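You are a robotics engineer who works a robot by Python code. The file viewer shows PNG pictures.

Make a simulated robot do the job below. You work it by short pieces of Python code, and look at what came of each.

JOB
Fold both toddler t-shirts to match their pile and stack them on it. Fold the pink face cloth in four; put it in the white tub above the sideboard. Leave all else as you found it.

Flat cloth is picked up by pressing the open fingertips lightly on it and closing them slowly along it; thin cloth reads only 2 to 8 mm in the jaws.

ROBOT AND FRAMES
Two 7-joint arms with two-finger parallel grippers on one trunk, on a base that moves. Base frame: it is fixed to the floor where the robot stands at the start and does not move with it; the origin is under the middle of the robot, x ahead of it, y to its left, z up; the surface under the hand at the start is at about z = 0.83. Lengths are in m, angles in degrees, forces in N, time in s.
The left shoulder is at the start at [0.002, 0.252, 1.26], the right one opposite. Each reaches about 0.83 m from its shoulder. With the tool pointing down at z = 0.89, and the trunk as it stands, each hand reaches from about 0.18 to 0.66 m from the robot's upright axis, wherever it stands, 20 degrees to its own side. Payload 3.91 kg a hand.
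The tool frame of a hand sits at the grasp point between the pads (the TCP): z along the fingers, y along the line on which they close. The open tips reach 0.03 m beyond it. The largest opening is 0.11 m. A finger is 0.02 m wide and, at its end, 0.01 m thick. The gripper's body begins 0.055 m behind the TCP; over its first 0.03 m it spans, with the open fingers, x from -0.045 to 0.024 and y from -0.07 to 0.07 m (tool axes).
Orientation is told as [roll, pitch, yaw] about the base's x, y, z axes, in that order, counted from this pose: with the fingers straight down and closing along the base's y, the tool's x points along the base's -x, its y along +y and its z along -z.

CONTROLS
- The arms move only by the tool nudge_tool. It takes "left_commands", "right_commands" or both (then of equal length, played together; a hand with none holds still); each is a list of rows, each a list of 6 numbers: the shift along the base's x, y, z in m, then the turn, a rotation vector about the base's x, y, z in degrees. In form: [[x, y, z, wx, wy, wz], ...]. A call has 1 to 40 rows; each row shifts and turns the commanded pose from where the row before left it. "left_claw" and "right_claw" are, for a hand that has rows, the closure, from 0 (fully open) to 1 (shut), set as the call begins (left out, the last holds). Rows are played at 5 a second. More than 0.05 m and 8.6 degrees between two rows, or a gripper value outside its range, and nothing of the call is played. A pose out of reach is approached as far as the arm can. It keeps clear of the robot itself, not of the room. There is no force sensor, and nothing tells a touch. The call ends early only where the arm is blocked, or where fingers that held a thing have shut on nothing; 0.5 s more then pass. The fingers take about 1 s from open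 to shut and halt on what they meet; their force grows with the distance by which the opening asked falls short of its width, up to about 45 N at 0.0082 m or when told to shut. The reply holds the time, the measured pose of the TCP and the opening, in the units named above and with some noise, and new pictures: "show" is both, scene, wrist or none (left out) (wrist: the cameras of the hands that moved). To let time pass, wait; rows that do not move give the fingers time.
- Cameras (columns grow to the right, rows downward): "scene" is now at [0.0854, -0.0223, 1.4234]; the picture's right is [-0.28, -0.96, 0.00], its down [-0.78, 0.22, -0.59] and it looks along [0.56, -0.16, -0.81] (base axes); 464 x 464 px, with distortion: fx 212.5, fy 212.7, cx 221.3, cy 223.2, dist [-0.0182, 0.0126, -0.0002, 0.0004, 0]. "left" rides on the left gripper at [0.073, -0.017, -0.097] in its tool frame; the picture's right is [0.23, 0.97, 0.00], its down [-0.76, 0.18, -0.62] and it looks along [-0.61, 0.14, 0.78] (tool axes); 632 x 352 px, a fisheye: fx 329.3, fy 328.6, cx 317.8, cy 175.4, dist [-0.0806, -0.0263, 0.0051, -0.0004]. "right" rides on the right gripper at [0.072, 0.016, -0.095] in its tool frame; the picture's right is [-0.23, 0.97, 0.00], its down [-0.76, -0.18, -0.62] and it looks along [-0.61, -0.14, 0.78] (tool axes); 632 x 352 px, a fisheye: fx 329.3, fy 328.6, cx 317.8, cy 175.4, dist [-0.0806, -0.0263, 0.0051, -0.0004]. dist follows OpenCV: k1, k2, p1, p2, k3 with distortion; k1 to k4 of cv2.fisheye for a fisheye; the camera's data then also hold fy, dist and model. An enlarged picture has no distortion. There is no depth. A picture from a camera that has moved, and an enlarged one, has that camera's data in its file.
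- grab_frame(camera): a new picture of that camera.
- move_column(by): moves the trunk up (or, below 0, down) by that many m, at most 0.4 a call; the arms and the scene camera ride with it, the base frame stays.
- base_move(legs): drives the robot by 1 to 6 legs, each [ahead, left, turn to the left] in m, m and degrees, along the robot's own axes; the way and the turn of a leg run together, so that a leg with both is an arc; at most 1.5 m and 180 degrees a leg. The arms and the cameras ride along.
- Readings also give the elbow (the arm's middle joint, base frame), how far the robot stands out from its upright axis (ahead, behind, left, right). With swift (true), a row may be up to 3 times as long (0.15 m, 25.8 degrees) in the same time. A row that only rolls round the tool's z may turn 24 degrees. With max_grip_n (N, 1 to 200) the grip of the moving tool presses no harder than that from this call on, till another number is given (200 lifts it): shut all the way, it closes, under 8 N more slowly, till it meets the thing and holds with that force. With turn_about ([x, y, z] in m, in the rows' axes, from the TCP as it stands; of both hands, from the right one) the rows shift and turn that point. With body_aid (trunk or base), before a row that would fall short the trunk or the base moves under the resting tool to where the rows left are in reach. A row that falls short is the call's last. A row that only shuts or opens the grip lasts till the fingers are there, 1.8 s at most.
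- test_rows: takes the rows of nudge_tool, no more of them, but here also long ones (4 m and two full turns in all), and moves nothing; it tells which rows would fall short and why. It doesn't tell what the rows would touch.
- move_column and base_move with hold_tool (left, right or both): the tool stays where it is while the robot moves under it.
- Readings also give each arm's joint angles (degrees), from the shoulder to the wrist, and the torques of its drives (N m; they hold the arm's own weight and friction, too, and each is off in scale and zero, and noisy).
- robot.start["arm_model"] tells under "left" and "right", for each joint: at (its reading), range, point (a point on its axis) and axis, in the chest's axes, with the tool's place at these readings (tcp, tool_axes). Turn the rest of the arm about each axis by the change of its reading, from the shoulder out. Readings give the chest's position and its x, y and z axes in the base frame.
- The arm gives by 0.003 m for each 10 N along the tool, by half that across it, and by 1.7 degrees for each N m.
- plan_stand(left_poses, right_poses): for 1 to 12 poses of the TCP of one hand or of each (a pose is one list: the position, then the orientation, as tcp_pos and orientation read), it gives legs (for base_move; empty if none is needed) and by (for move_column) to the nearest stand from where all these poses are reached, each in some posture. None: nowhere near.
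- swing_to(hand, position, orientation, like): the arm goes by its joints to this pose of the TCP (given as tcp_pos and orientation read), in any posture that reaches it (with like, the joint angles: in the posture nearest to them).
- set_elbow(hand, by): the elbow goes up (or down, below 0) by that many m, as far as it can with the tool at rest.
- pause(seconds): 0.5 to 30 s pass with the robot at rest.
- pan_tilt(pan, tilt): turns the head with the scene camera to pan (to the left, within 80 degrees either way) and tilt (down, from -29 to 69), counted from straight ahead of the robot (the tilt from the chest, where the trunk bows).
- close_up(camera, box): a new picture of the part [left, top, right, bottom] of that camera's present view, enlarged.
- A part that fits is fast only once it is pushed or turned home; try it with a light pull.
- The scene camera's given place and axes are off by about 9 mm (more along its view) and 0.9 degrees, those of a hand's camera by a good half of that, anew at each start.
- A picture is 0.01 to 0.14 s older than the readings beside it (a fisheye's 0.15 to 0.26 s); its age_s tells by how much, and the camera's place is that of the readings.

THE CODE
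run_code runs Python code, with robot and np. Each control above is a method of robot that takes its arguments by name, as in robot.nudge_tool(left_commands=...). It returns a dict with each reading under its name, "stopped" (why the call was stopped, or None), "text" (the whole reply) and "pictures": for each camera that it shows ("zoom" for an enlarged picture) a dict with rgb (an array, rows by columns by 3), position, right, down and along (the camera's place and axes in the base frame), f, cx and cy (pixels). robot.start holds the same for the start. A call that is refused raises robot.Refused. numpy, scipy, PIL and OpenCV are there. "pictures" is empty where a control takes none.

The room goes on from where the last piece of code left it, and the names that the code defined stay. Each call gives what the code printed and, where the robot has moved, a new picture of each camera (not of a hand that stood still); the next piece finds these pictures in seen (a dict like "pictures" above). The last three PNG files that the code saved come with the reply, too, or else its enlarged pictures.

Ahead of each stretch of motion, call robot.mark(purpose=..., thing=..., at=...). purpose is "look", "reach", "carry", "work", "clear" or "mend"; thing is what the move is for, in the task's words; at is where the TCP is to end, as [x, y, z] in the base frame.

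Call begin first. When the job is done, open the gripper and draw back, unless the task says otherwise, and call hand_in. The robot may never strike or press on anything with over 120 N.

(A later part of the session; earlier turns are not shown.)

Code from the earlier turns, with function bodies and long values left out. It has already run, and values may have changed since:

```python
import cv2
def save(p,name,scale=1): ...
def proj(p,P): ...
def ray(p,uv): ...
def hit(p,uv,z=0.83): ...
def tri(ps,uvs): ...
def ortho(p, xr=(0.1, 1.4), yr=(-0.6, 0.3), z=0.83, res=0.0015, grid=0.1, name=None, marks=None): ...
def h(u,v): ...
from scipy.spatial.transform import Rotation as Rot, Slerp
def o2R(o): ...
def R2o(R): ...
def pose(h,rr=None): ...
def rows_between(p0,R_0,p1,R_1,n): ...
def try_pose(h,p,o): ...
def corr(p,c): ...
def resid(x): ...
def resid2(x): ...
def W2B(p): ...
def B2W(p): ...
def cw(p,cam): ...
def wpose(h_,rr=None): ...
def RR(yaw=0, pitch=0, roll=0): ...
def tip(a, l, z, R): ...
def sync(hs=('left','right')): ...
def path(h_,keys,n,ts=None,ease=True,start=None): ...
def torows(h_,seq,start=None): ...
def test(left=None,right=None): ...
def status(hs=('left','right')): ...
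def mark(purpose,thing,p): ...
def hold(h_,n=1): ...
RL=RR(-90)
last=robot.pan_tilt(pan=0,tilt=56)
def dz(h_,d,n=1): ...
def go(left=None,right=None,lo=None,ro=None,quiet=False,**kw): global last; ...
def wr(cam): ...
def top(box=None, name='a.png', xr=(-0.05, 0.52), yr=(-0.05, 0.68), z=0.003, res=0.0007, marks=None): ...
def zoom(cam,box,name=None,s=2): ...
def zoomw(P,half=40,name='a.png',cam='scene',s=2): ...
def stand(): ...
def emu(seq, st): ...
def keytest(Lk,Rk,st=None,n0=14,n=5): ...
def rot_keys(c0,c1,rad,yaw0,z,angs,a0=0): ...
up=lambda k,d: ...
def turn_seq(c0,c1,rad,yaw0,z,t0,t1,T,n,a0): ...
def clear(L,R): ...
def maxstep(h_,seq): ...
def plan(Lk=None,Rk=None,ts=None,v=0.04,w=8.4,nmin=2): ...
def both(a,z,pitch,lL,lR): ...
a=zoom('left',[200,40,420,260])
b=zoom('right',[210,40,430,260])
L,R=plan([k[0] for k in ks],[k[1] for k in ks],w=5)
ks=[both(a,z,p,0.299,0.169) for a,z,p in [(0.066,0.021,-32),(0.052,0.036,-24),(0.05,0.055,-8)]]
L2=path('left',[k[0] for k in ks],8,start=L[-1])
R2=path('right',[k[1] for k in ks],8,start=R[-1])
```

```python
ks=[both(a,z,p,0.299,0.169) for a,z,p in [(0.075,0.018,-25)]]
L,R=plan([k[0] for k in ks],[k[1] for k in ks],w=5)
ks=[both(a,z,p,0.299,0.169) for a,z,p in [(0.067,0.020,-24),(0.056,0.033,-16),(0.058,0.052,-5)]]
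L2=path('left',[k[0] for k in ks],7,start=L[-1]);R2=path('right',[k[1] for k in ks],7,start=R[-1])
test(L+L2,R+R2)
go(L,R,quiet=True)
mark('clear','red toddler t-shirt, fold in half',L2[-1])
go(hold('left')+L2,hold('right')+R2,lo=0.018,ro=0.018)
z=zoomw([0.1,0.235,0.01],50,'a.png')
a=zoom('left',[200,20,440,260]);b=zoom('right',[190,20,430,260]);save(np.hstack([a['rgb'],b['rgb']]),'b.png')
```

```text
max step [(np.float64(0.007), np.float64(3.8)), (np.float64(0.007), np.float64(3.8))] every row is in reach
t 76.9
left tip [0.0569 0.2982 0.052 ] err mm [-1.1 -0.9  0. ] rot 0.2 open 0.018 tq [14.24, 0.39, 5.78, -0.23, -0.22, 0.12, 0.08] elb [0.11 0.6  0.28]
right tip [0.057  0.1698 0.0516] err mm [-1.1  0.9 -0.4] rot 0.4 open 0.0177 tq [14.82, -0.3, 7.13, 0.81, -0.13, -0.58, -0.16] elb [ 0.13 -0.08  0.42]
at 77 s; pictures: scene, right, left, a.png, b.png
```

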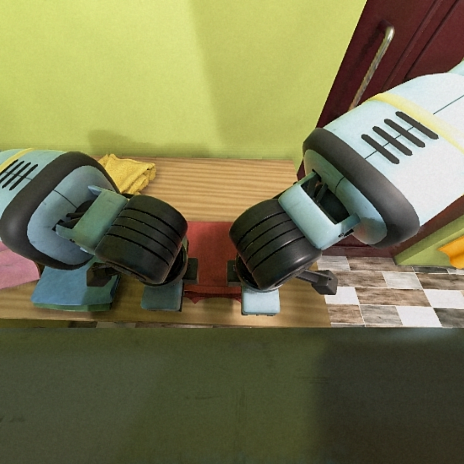

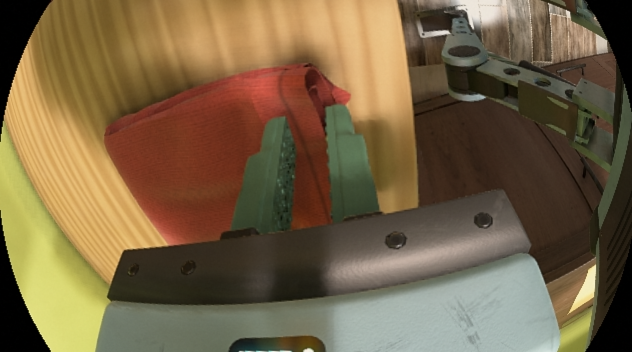

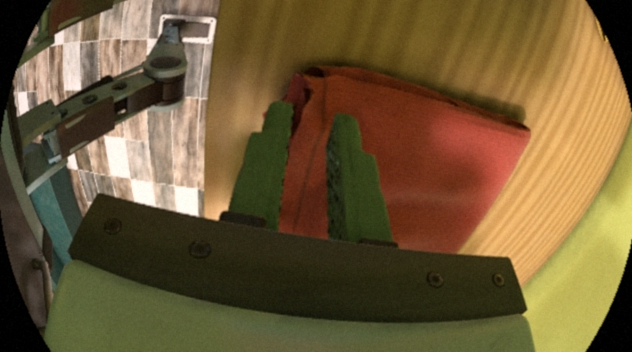

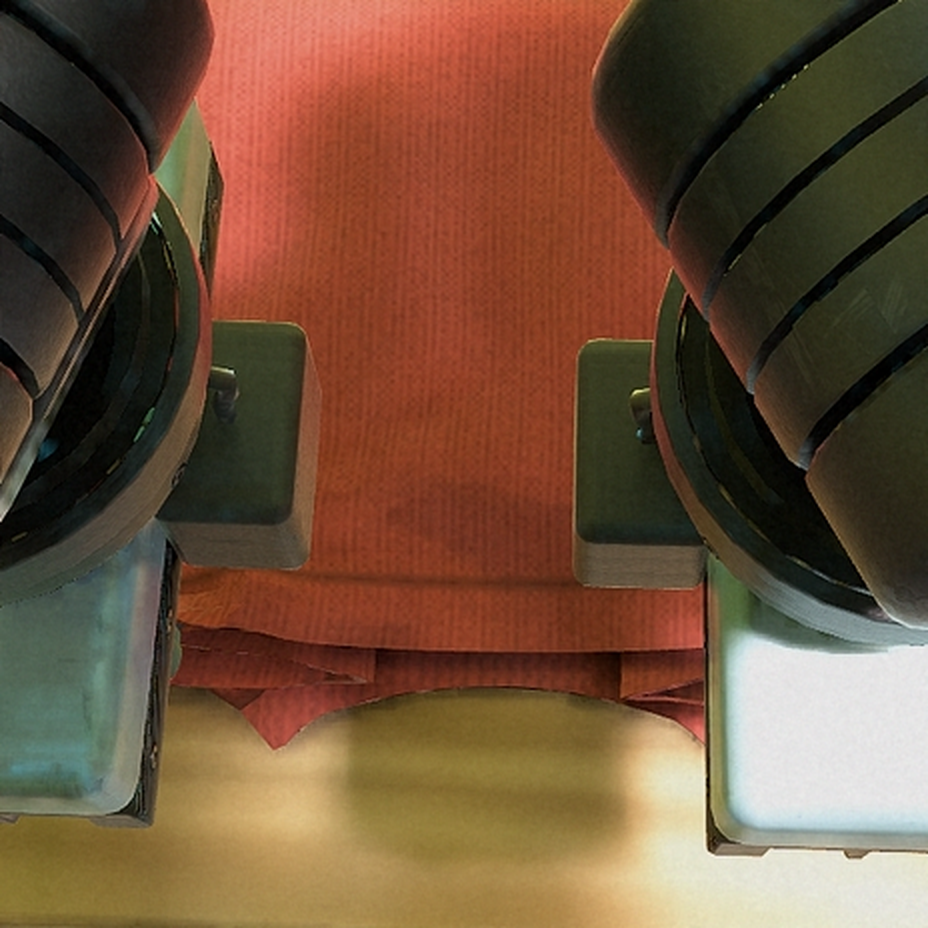

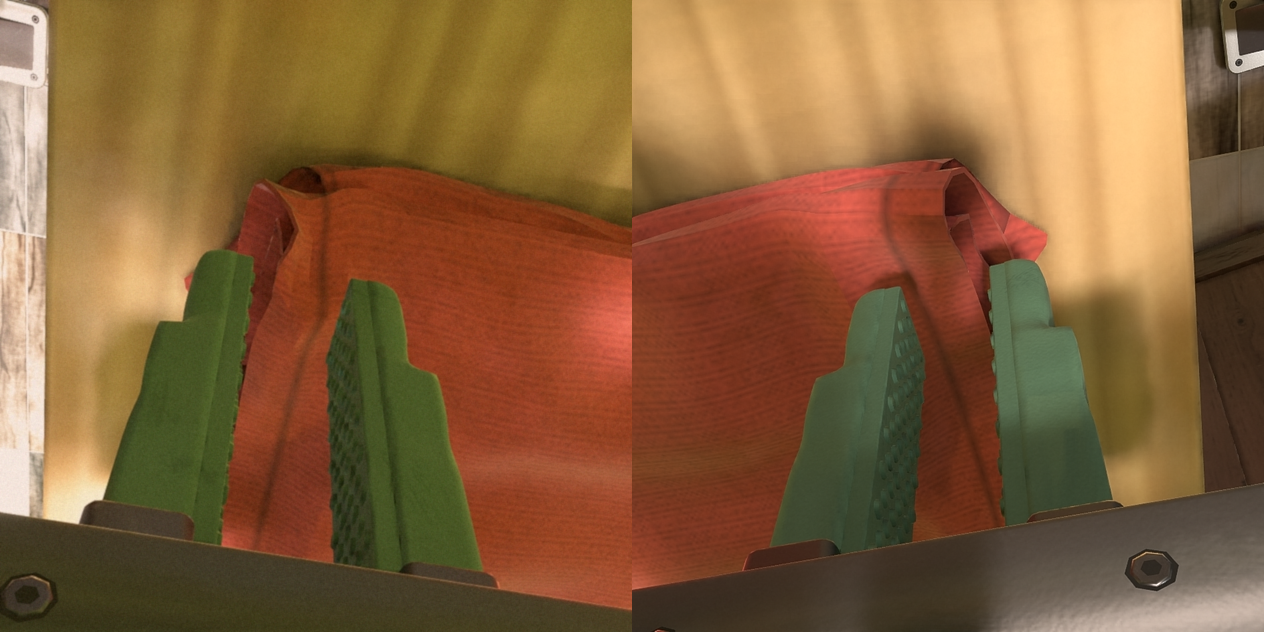

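```python
def edgepose(h_,ac,l,zin,w,th,sgn=1):
    # sgn=+1: the inner finger is on the wall side
    R=RR(-90 if h_=='left' else 90,-sgn*th)
    return tip(ac,l,zin-w/2*np.sin(np.radians(th)),R)
kL=edgepose('left',0.066,0.299,0.012,0.064,5.5);kR=edgepose('right',0.066,0.170,0.012,0.064,5.5)
mark('reach','folded red toddler t-shirt',kL)
L=path('left',[up(kL,0.035),kL],7,ts=[1,2.2]);R=path('right',[up(kR,0.035),kR],7,ts=[1,2.2])
go(L,R,lo=0.064,ro=0.064)
go(dz('left',-0.003),dz('right',-0.003))
go(dz('left',-0.002),dz('right',-0.002))
a=zoom('left',[170,20,460,260]);b=zoom('right',[170,20,460,260]);save(np.hstack([a['rgb'],b['rgb']]),'b.png')
```

```text
t 79.0
left tip [0.065  0.2984 0.0085] err mm [-1.1 -0.7 -0.4] rot 0.3 open 0.0642 tq [14.32, -0.04, 6.03, 0.21, -0.13, 0.18, 0.0] elb [0.1  0.6  0.26]
right tip [0.0656 0.1699 0.0083] err mm [-0.3 -0.  -0.6] rot 0.3 open 0.0636 tq [15.17, -0.19, 6.66, 1.05, -0.11, -0.53, -0.17] elb [ 0.14 -0.07  0.39]
t 79.5
left tip [0.0654 0.2983 0.0056] err mm [-0.7 -0.8 -0.3] rot 0.3 open 0.0642 tq [14.04, -0.48, 5.95, 0.68, -0.03, 0.22, 0.06] elb [0.1  0.6  0.26]
right tip [0.0657 0.1704 0.0059] err mm [-0.3  0.5  0. ] rot 0.4 open 0.0636 tq [14.72, -0.66, 6.22, 1.0, -0.04, -0.42, -0.12] elb [ 0.14 -0.07  0.39]
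t 80.0
left tip [0.0655 0.2982 0.005 ] err mm [-0.7 -0.9  1. ] rot 0.4 open 0.0642 tq [13.3, 0.15, 5.21, 0.48, 0.01, 0.21, 0.01] elb [0.1  0.6  0.26]
right tip [0.0659 0.1706 0.0051] err mm [-0.1  0.6  1.2] rot 0.4 open 0.0636 tq [13.6, -1.23, 5.86, 1.08, -0.01, -0.36, -0.2] elb [ 0.14 -0.07  0.39]
at 80 s; pictures: scene, right, left, b.png
```

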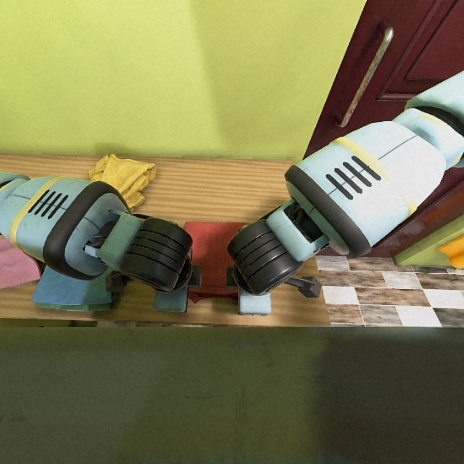

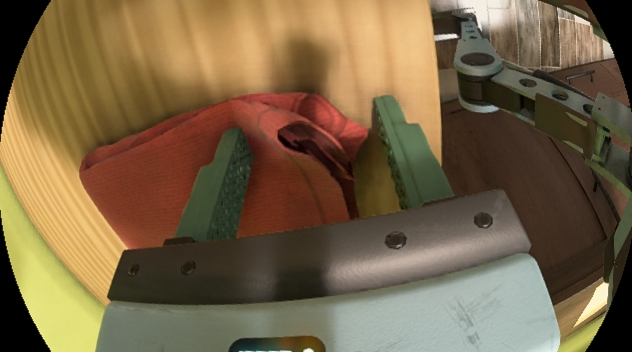

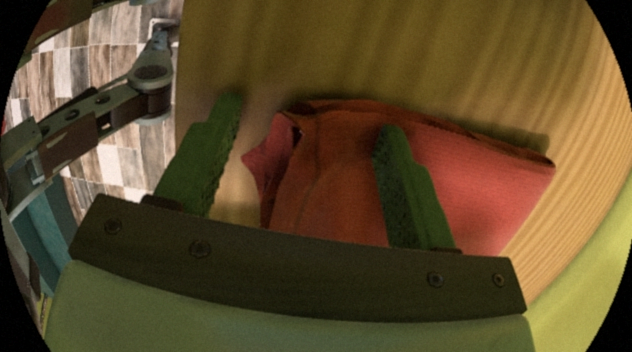

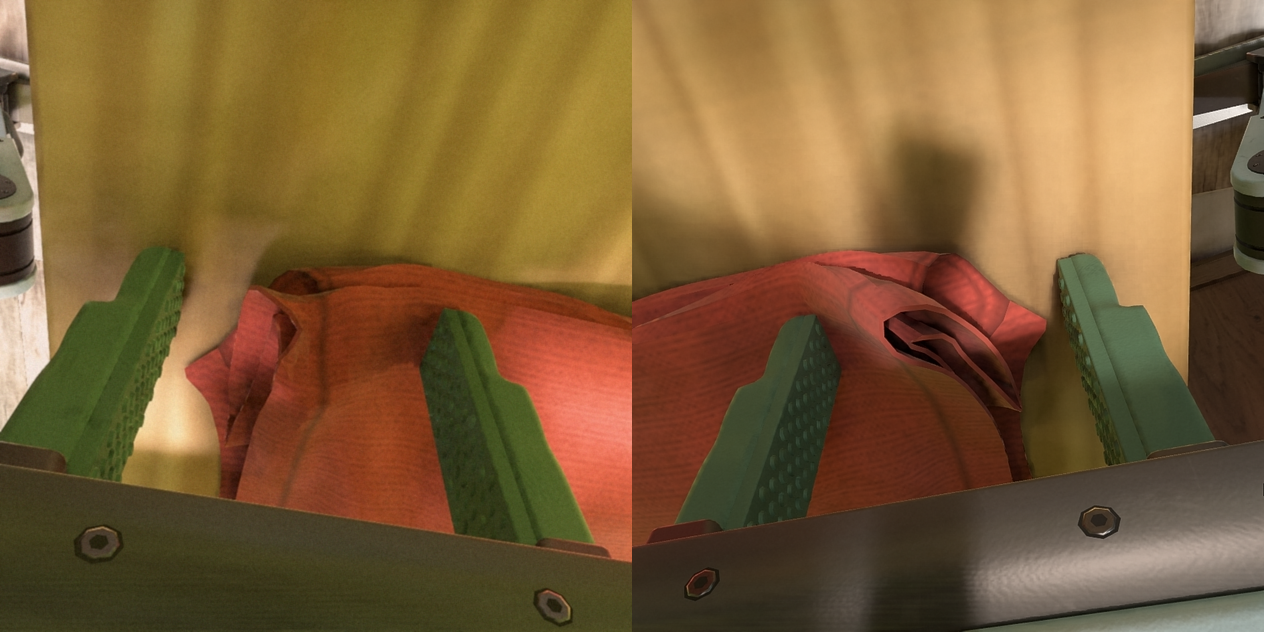

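```python
ims=[]
def snap():
    a=zoom('left',[190,30,440,230]);b=zoom('right',[190,30,440,230]);return cv2.resize(np.hstack([a['rgb'],b['rgb']]),None,fx=0.6,fy=0.6,interpolation=cv2.INTER_AREA)
for w,th in ((0.048,7.4),(0.034,9.8),(0.022,13)):
    go([edgepose('left',0.066,0.299,0.0064,w,th)],[edgepose('right',0.066,0.170,0.0064,w,th)],lo=w,ro=w)
    ims.append(snap())
save(np.vstack(ims),'a.png')
```

```text
t 81.1
left tip [0.0652 0.2981 0.0046] err mm [-0.9 -1.   1.2] rot 0.2 open 0.0477 tq [12.72, 0.28, 3.86, -0.63, -0.24, 0.01, 0.03] elb [0.1  0.6  0.26]
right tip [0.0655 0.1705 0.0044] err mm [-0.7  0.5  1. ] rot 0.4 open 0.048 tq [12.97, -1.04, 5.22, 1.59, 0.19, -0.14, -0.15] elb [ 0.14 -0.06  0.39]
t 81.9
left tip [0.066  0.2979 0.0048] err mm [-0.1 -1.1  1.2] rot 0.4 open 0.0336 tq [12.58, 0.9, 4.33, 0.05, 0.16, 0.16, 0.1] elb [0.1  0.6  0.26]
right tip [0.0663 0.1706 0.0049] err mm [0.2 0.5 1.3] rot 0.3 open 0.0339 tq [12.52, -0.16, 4.94, 1.85, 0.22, -0.35, -0.2] elb [ 0.14 -0.06  0.39]
t 82.7
left tip [0.0662 0.2983 0.0051] err mm [ 0.1 -0.6  1.1] rot 0.4 open 0.0219 tq [12.88, 0.48, 4.36, 0.47, 0.4, 0.1, 0.06] elb [0.1  0.59 0.25]
right tip [0.0664 0.1706 0.005 ] err mm [0.2 0.6 1. ] rot 0.4 open 0.0222 tq [11.74, -0.22, 5.1, 1.62, 0.26, -0.28, -0.16] elb [ 0.15 -0.05  0.39]
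at 83 s; pictures: scene, right, left, a.png
```

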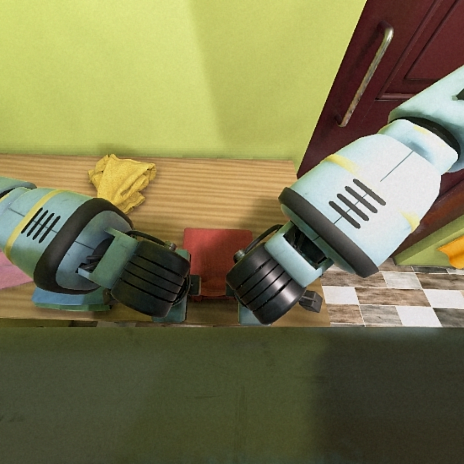

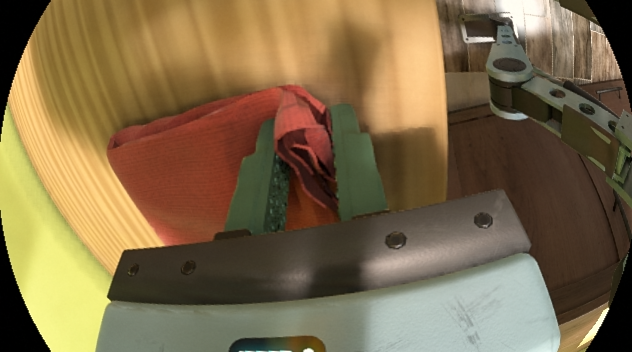

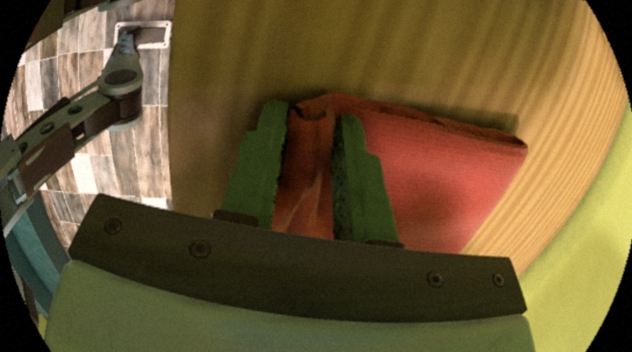

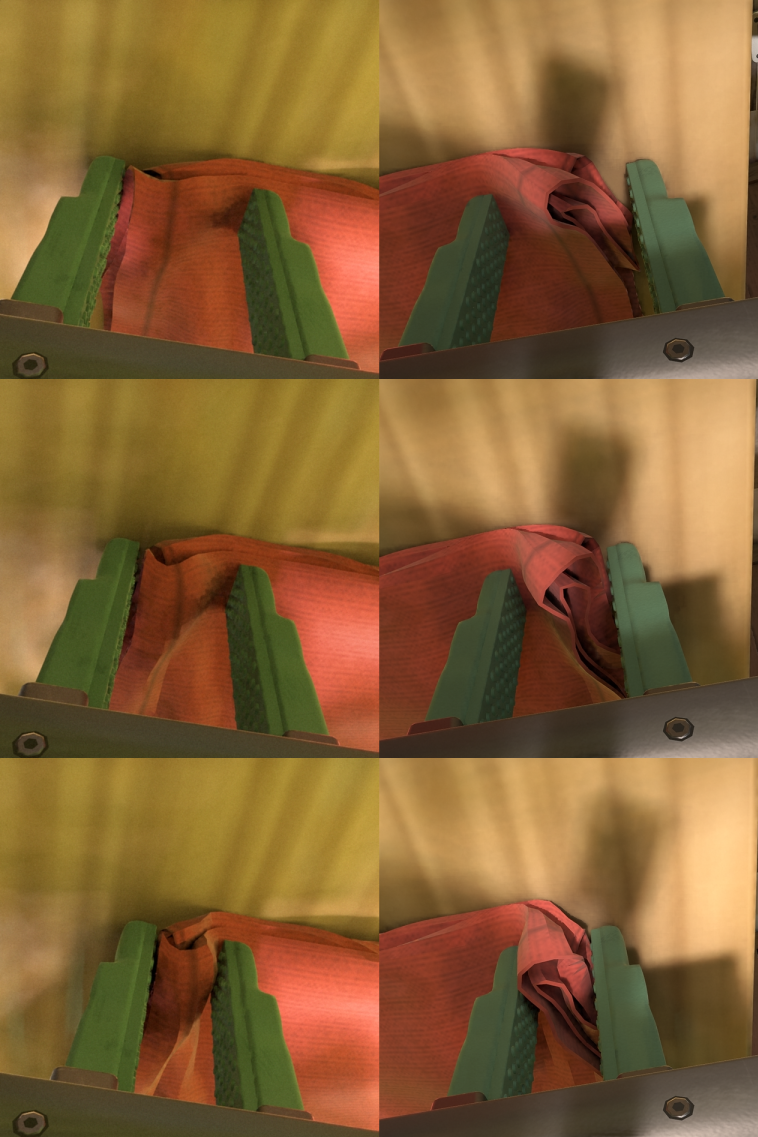

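```python
go(hold('left'),hold('right'),lo=0,ro=0)
ks=[both(a,z,p,0.299,0.170) for a,z,p in [(0.085,0.05,-8),(0.13,0.12,-3),(0.16,0.205,0)]]
L,R=plan([k[0] for k in ks],[k[1] for k in ks],v=0.028)
mark('carry','folded red toddler t-shirt',tip(0.19,0.585,0.05,RL))
test(L,R)
go(L,R)
z=zoomw([0.16,0.235,0.12],90,'a.png')
save(snap(),'b.png',1.6)
```

```text
t 83.6
left tip [0.0666 0.298  0.0069] err mm [ 0.4 -1.   2.9] rot 0.4 open 0.0084 tq [11.22, 0.85, 3.62, -0.38, 0.61, 0.34, 0.01] elb [0.1  0.59 0.26]
right tip [0.0672 0.171  0.0075] err mm [1.  1.  3.5] rot 0.5 open 0.0078 tq [10.87, -0.94, 3.54, 2.6, 0.45, 0.21, -0.18] elb [ 0.15 -0.05  0.39]
max step [(np.float64(0.026), np.float64(1.9)), (np.float64(0.026), np.float64(1.9))] every row is in reach
t 86.3
left tip [0.1602 0.2984 0.2048] err mm [ 0.1 -0.8 -0.2] rot 0.4 open 0.0081 tq [17.35, 0.95, 7.4, -2.28, 0.05, 0.0, 0.11] elb [0.11 0.6  0.37]
right tip [0.1596 0.1704 0.2049] err mm [-0.5  0.5 -0.1] rot 0.3 open 0.0072 tq [15.56, -0.91, 8.3, -2.98, 0.07, -0.61, -0.16] elb [ 0.1  -0.13  0.48]
at 87 s; pictures: scene, right, left, a.png, b.png
```

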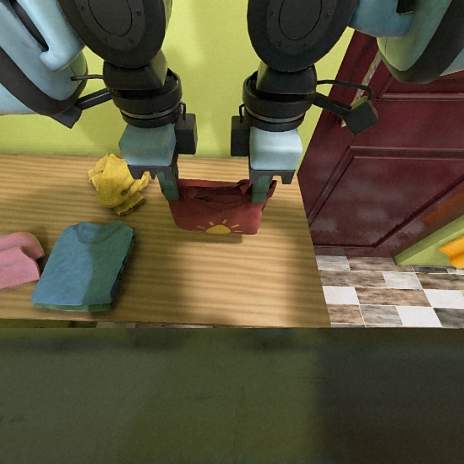

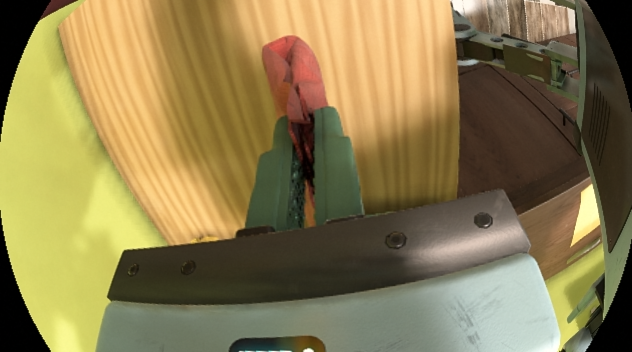

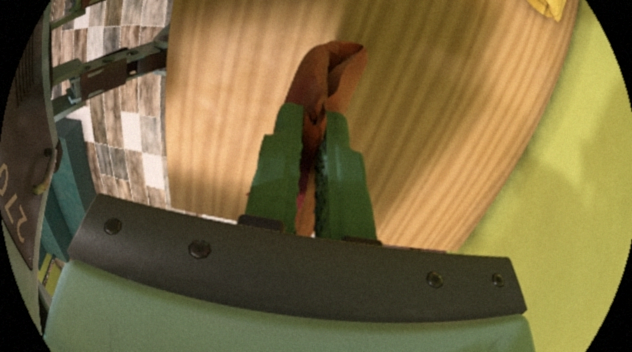

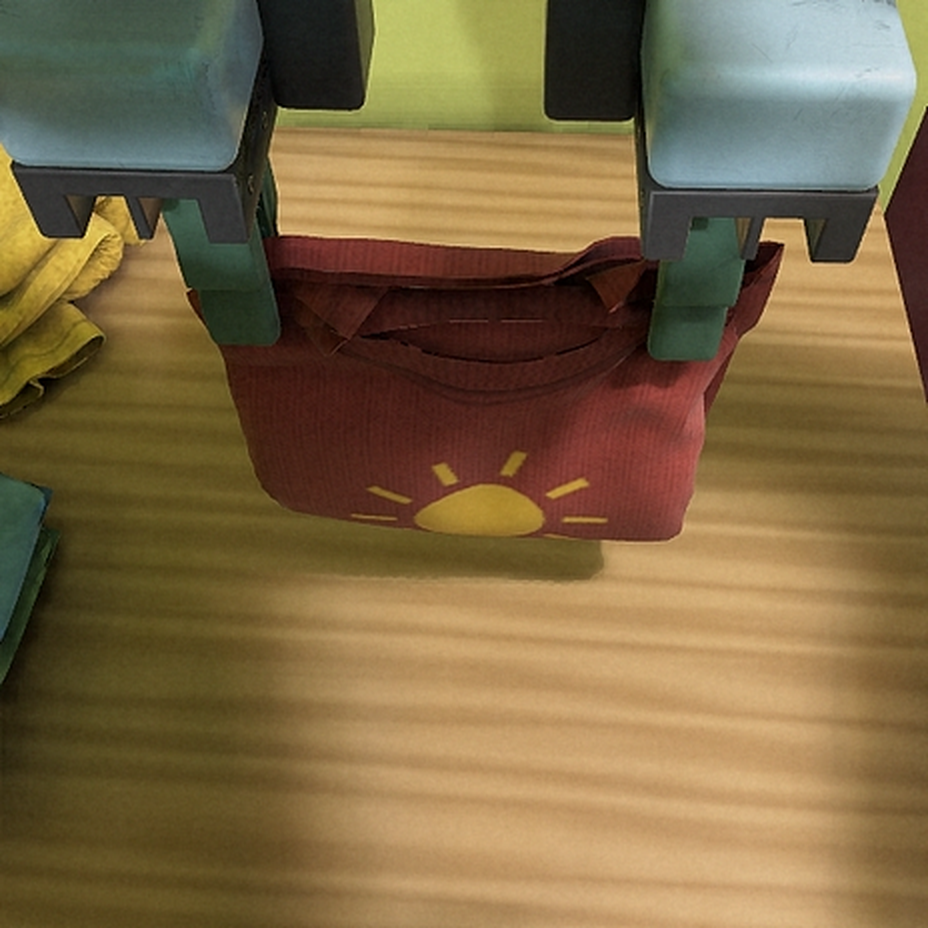

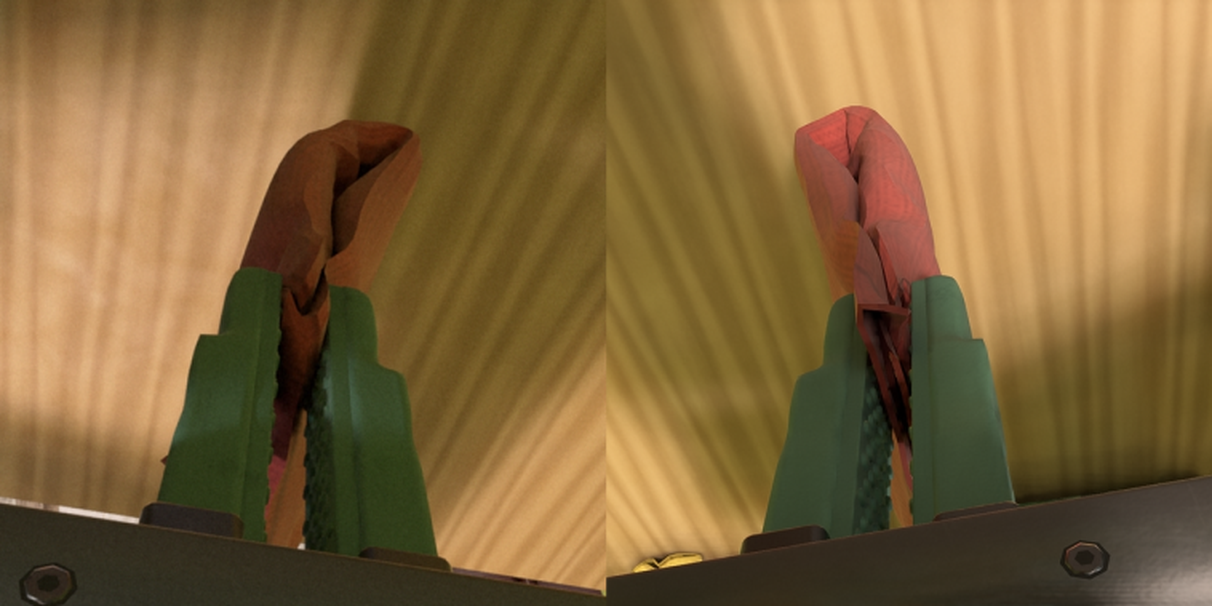

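```python
PL,PR=0.521+0.0645,0.521-0.0645
LD=[(0.035,0.19,0),(0.09,0.158,8),(0.135,0.112,18),(0.158,0.06,30),(0.2,0.07,25)]
for st in ((-0.25,0.30,15),(-0.24,0.30,20),(-0.22,0.30,20),(-0.25,0.28,22)):
    ks=[both(a,z,p,PL,PR) for a,z,p in LD]
    keytest([k[0] for k in ks],[k[1] for k in ks],st,n0=10,n=4)
```

```text
[-0.25  0.3  15.  ] every row is in reach
[-0.24  0.3  20.  ] every row is in reach
[-0.22  0.3  20.  ] every row is in reach
[-0.25  0.28 22.  ] every row is in reach
at 87 s; pictures: scene
```

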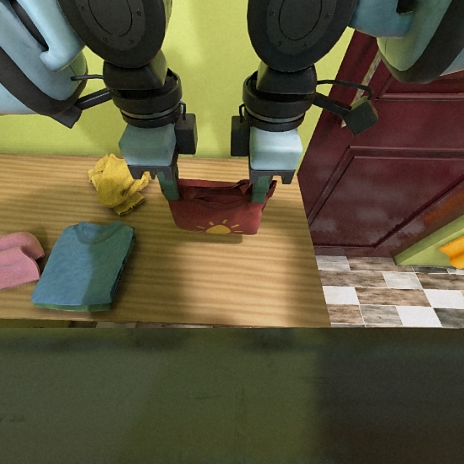

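```python
def leg_to(st,c=None):
    c=stand() if c is None else np.array(c,float)
    dp=st[2]-c[2];d=Rot.from_euler('z',-(c[2]+dp/2),degrees=True).apply([st[0]-c[0],st[1]-c[1],0])
    k=np.sinc(np.radians(dp/2)/np.pi)
    return [float(d[0]/k),float(d[1]/k),float(dp)]
def drive(*sts,**kw):
    global last
    legs=[];c=stand()
    for st in sts: legs.append(leg_to(st,c));c=st
    last=robot.base_move(legs=legs,**kw)
    extra=[t for t in last['text'].split('\n') if not any(t.startswith(s) for s in ('time','left_','right_','trunk','robot x','chest','head','left joints allow','right joints allow'))]
    print('t',last['time'],'stand',stand(),last['stopped'],extra);sync()
drive((-0.245,0.29,18))
status()
zz=top(xr=(-0.05,0.52),yr=(0.25,0.85),z=0.033)
```

```text
t 93.2 stand [-0.2479  0.2656 11.8   ] stopped in leg 1: the robot was blocked; the commanded pose is now the measured one ['stands out: [0.47, 0.28, 0.43, 0.42]', 'stopped in leg 1: the robot was blocked; the commanded pose is now the measured one']
left tip [0.1447 0.4166 0.2044] err mm [0. 0. 0.] rot 0.0 open 0.0081 tq [17.68, 0.7, 6.95, -2.68, 0.01, 0.0, 0.06] elb [0.04 0.7  0.37]
right tip [0.166  0.2903 0.2044] err mm [0. 0. 0.] rot 0.0 open 0.0072 tq [16.07, -0.45, 7.83, -2.64, -0.01, -0.53, -0.28] elb [ 0.16 -0.01  0.48]
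at 94 s; pictures: scene, right, left, a.png
```

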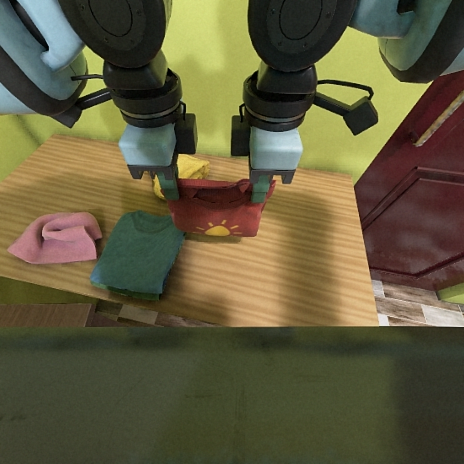

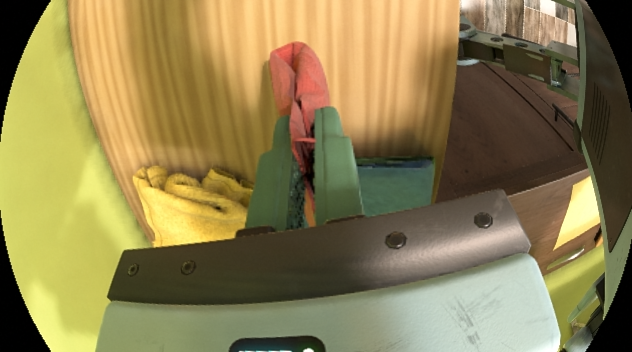

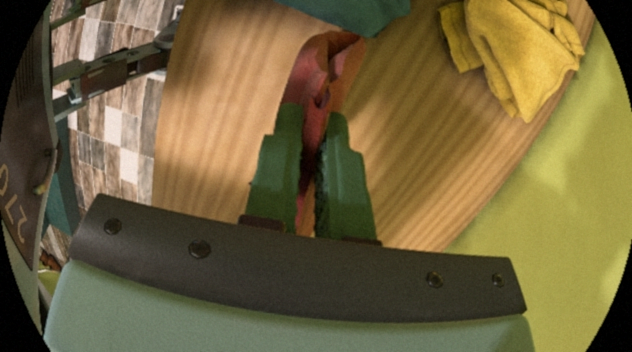

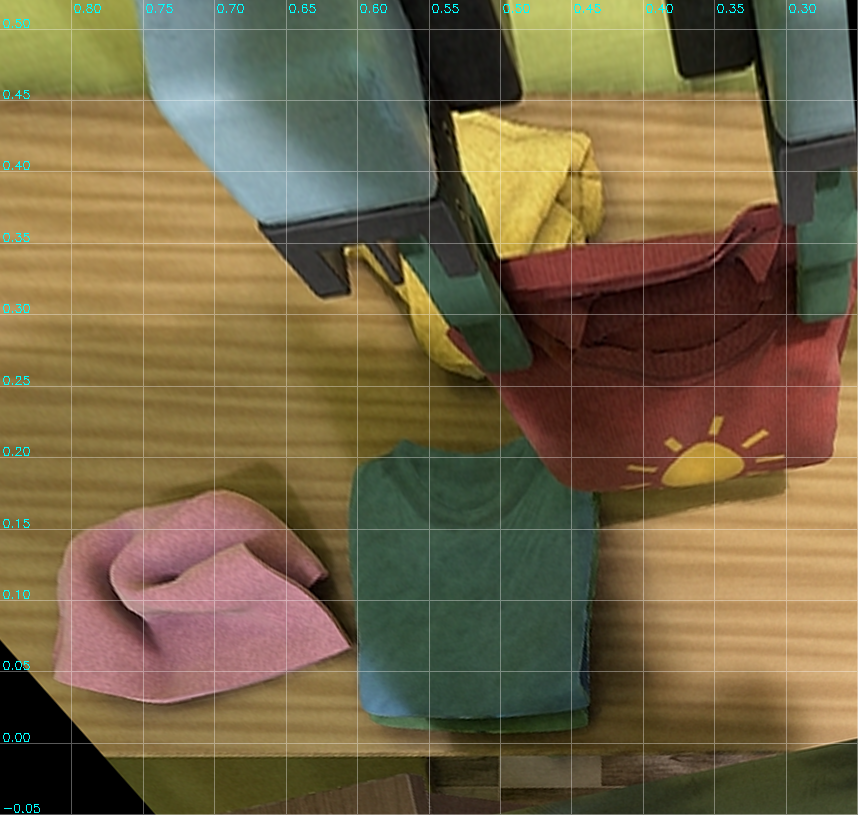

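```python
a=zoom('right',[430,0,632,300],'a.png',1.6)
b=zoom('left',[0,0,200,260],'b.png',1.6)
ZA,ZB=a,b
print(a['position'],b['position'],a['f'],b['f'])
print(B2W(last['chest position']))
```

```text
[0.1574 0.208  0.3431] [0.1179 0.4844 0.3344] 147.4 147.4
[-0.2039  0.2732  0.3301]
at 94 s; pictures: a.png, b.png
```

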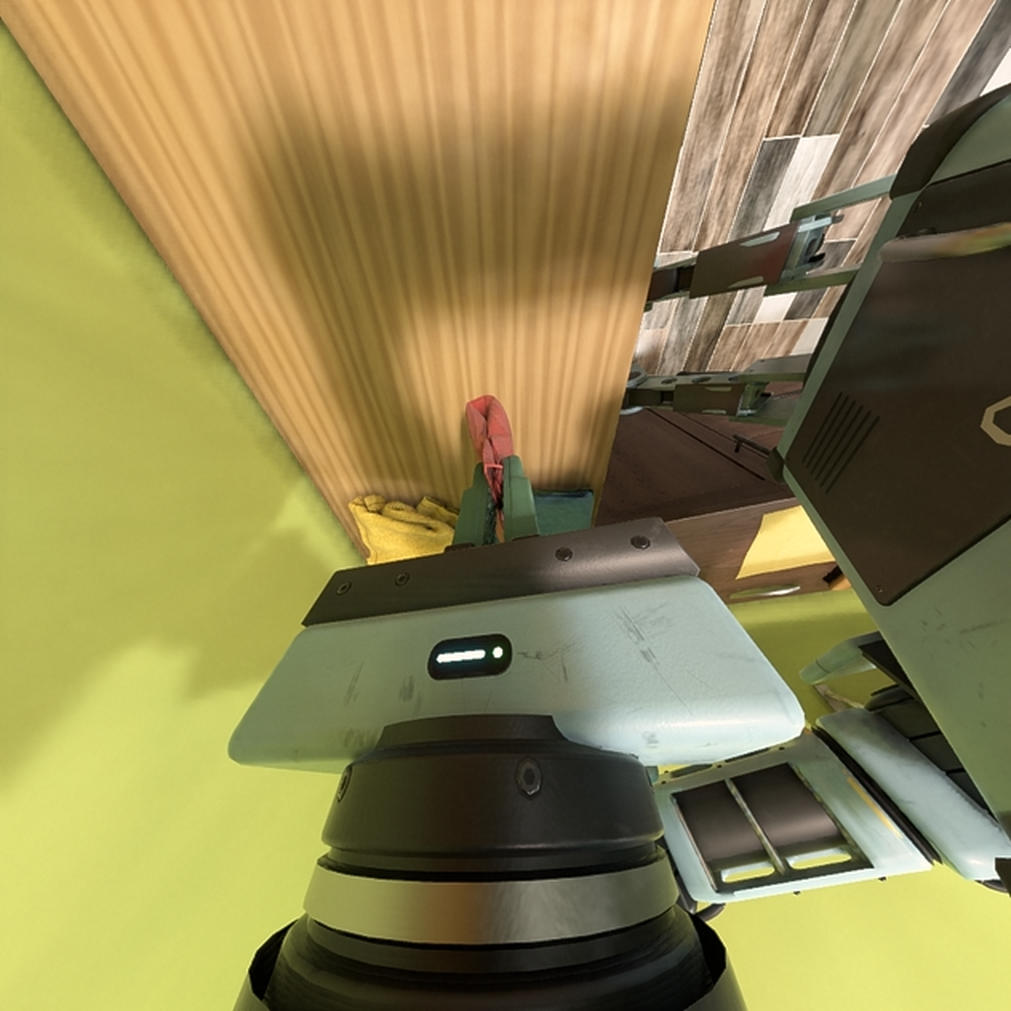

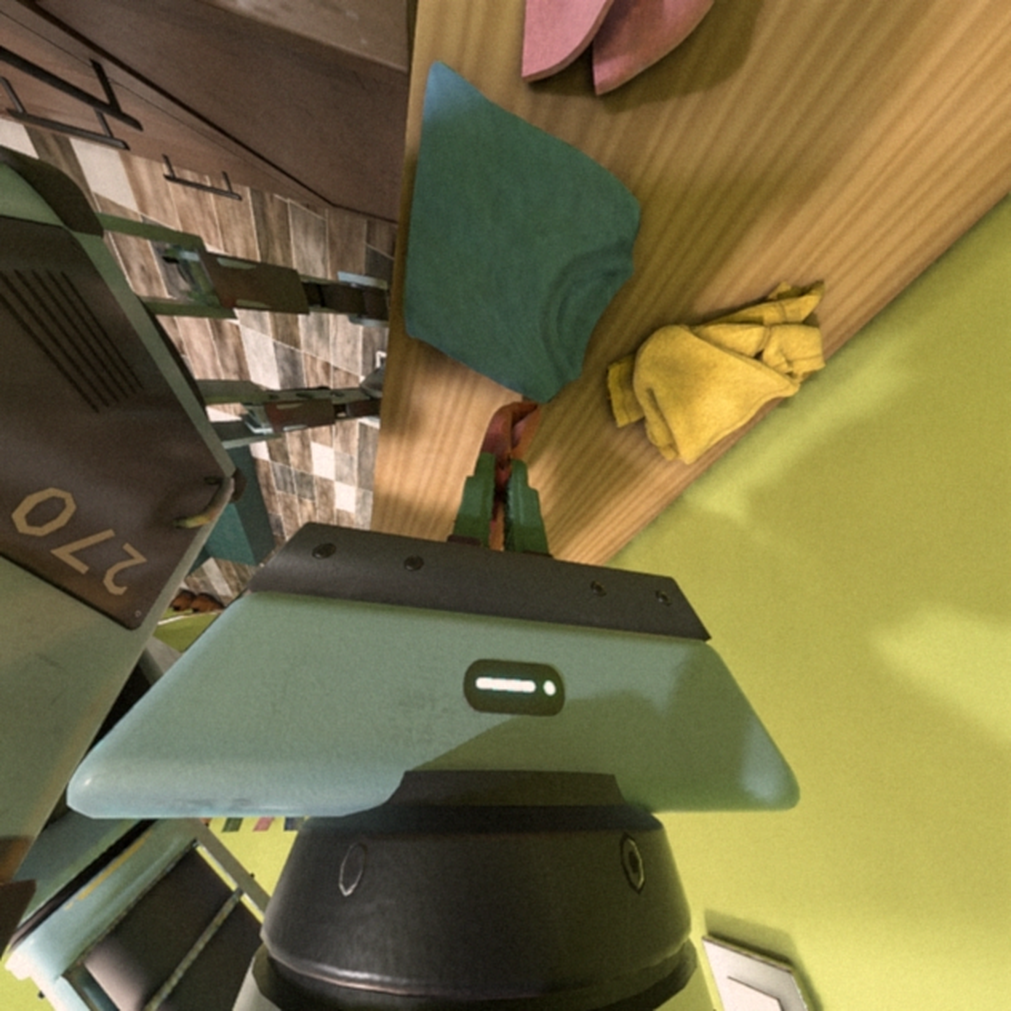

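```python
for st in (None,(-0.248,0.26,18),(-0.248,0.255,24)):
    ks=[both(a,z,p,PL,PR) for a,z,p in LD]
    keytest([k[0] for k in ks],[k[1] for k in ks],st,n0=10,n=4)
```

```text
[-0.25  0.27 11.8 ] every row is in reach
[-0.25  0.26 18.  ] every row is in reach
[-0.25  0.26 24.  ] every row is in reach
at 94 s; pictures: scene
```

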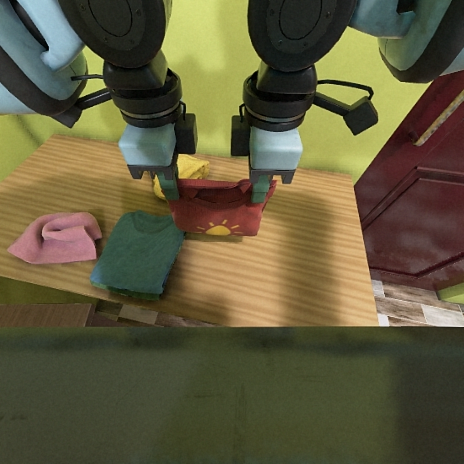

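```python
mark('carry','folded red toddler t-shirt',tip(0.16,PL,0.055,RL))
ks=[both(0.09,0.207,0,PL-0.05,PR-0.05),both(0.035,0.195,0,PL,PR)]
L,R=plan([k[0] for k in ks],[k[1] for k in ks],v=0.028)
clear(L,R);test(L,R)
go(L,R)
a=zoom('left',[170,0,470,230]);b=zoom('right',[170,0,470,230]);save(np.hstack([a['rgb'],b['rgb']]),'b.png')
z=zoomw([0.05,0.52,0.08],90,'a.png')
```

```text
min hand distance 0.127, nearest to wall a=0.234
max step [(np.float64(0.025), np.float64(1.8)), (np.float64(0.026), np.float64(1.8))] every row is in reach
t 96.8
left tip [0.0345 0.584  0.1945] err mm [-0.5 -1.6 -0.5] rot 0.2 open 0.0081 tq [11.59, 0.1, 5.49, -3.2, -0.04, -0.02, 0.01] elb [-0.13  0.84  0.34]
right tip [0.0345 0.4552 0.1956] err mm [-0.4 -1.3  0.6] rot 0.4 open 0.0072 tq [13.49, 4.52, 7.2, -2.62, 0.05, -0.36, -0.15] elb [0.12 0.17 0.49]
at 98 s; pictures: scene, right, left, b.png, a.png
```

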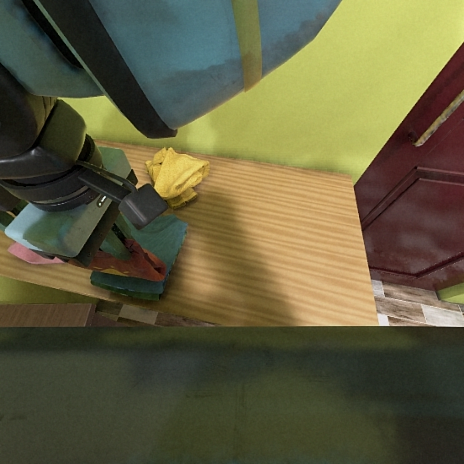

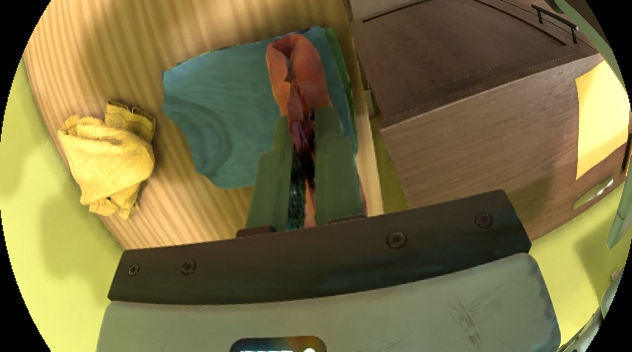

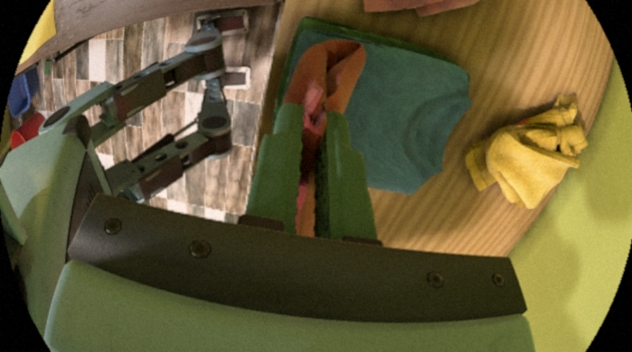

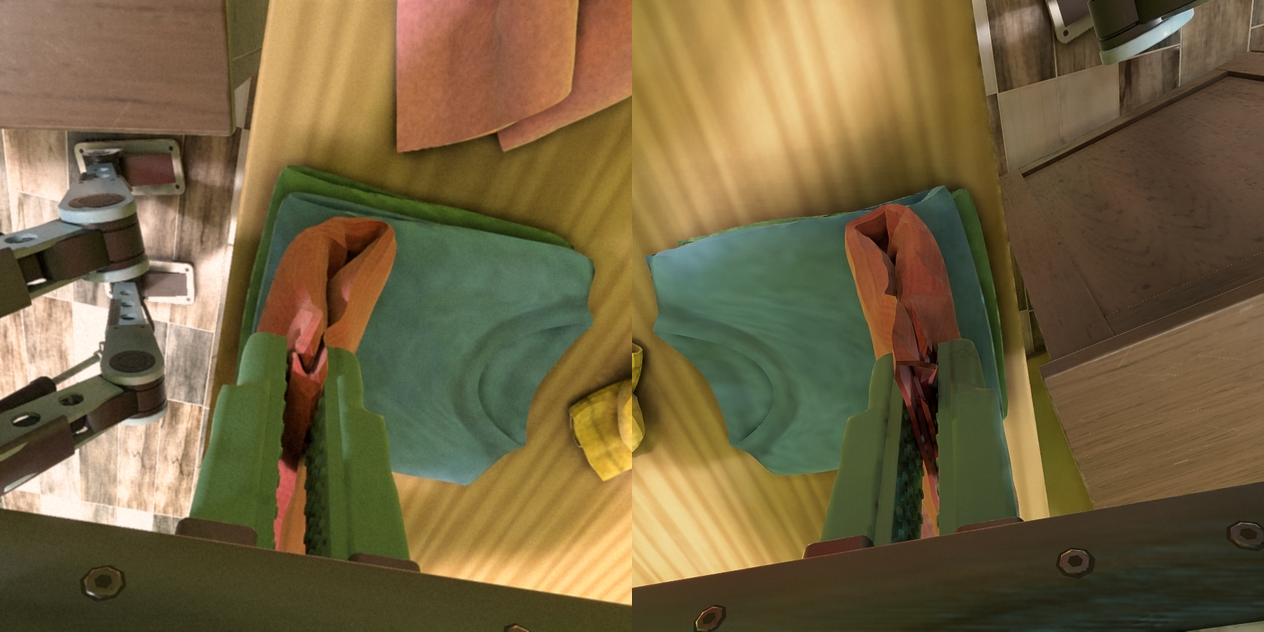

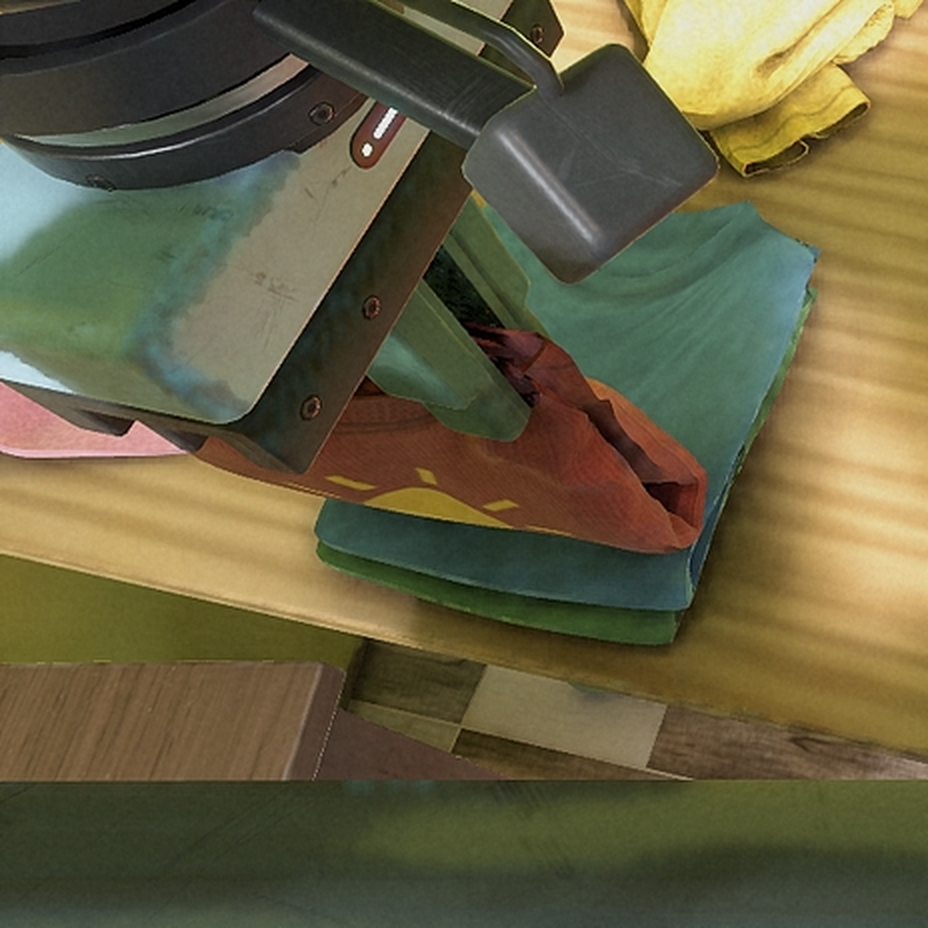

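```python
ks=[both(a,z,p,PL,PR) for a,z,p in [(0.026,0.172,0),(0.05,0.16,5),(0.095,0.138,12),(0.135,0.10,21),(0.155,0.062,30)]]
L,R=plan([k[0] for k in ks],[k[1] for k in ks],v=0.02)
test(L,R)
go(L,R)
a=zoom('left',[120,0,470,260]);b=zoom('right',[170,0,520,260]);save(np.hstack([a['rgb'],b['rgb']]),'b.png')
zz=top(xr=(-0.05,0.35),yr=(0.3,0.75),z=0.045,res=0.0006)
```

```text
max step [(np.float64(0.019), np.float64(2.8)), (np.float64(0.019), np.float64(2.8))] every row is in reach
t 101.8
left tip [0.1549 0.5845 0.0626] err mm [-0.1 -1.1  0.6] rot 0.1 open 0.0078 tq [19.38, 1.65, 7.11, -1.17, 0.03, -0.26, -0.01] elb [0.01 0.75 0.3 ]
right tip [0.1541 0.4558 0.0624] err mm [-0.9 -0.7  0.4] rot 0.1 open 0.0072 tq [20.23, -1.26, 7.23, 1.29, 0.4, -0.62, -0.16] elb [0.17 0.16 0.29]
at 102 s; pictures: scene, right, left, b.png, a.png
```

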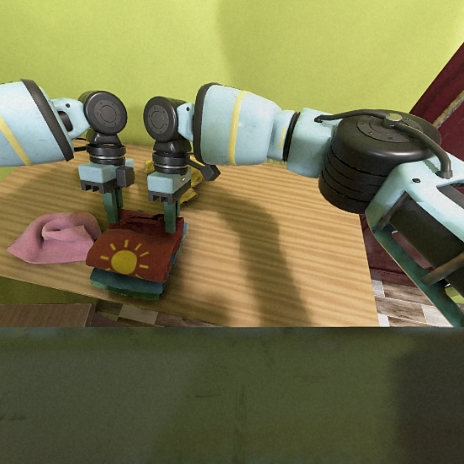

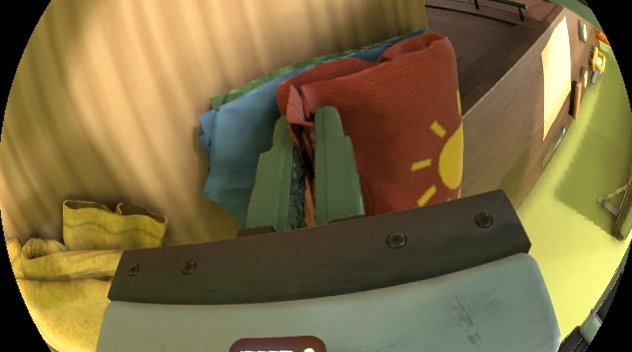

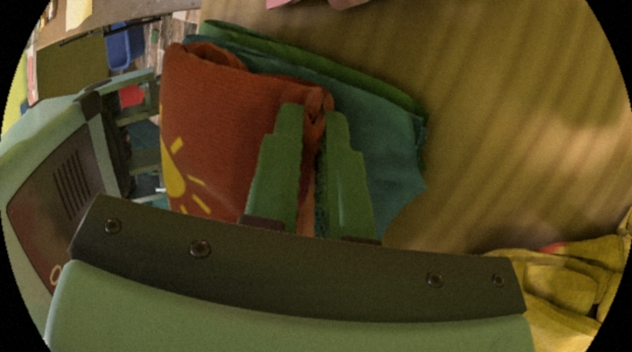

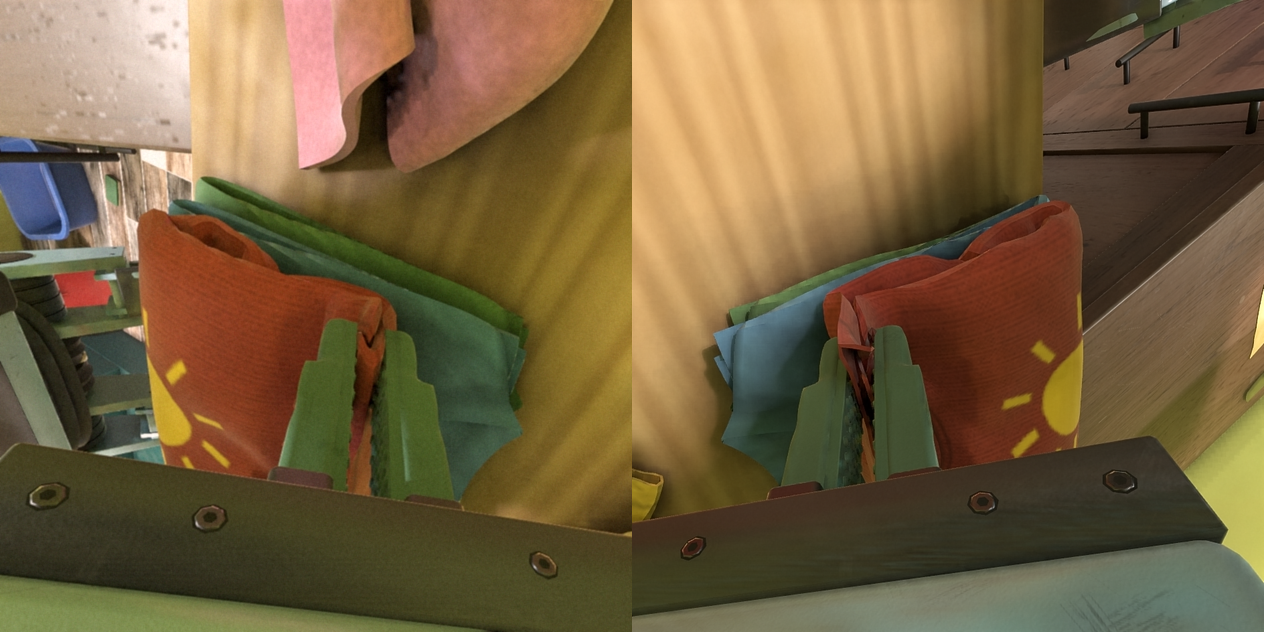

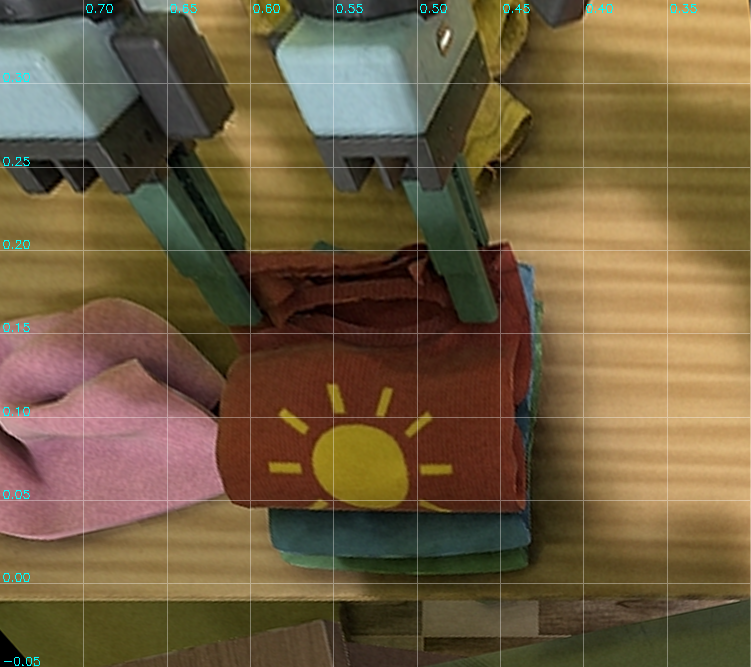

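```python
save(zz,'a.png',2)
c=zoom('left',[140,10,340,150]);d=zoom('right',[270,5,480,150]);save(np.hstack([c['rgb'],d['rgb']]),'b.png')
print(tri([a,b],[(168,412),(433,392)]))
```

```text
(array([0.07  , 0.513 , 0.0787]), [0.0018, 0.0018])
at 102 s; pictures: a.png, b.png
```

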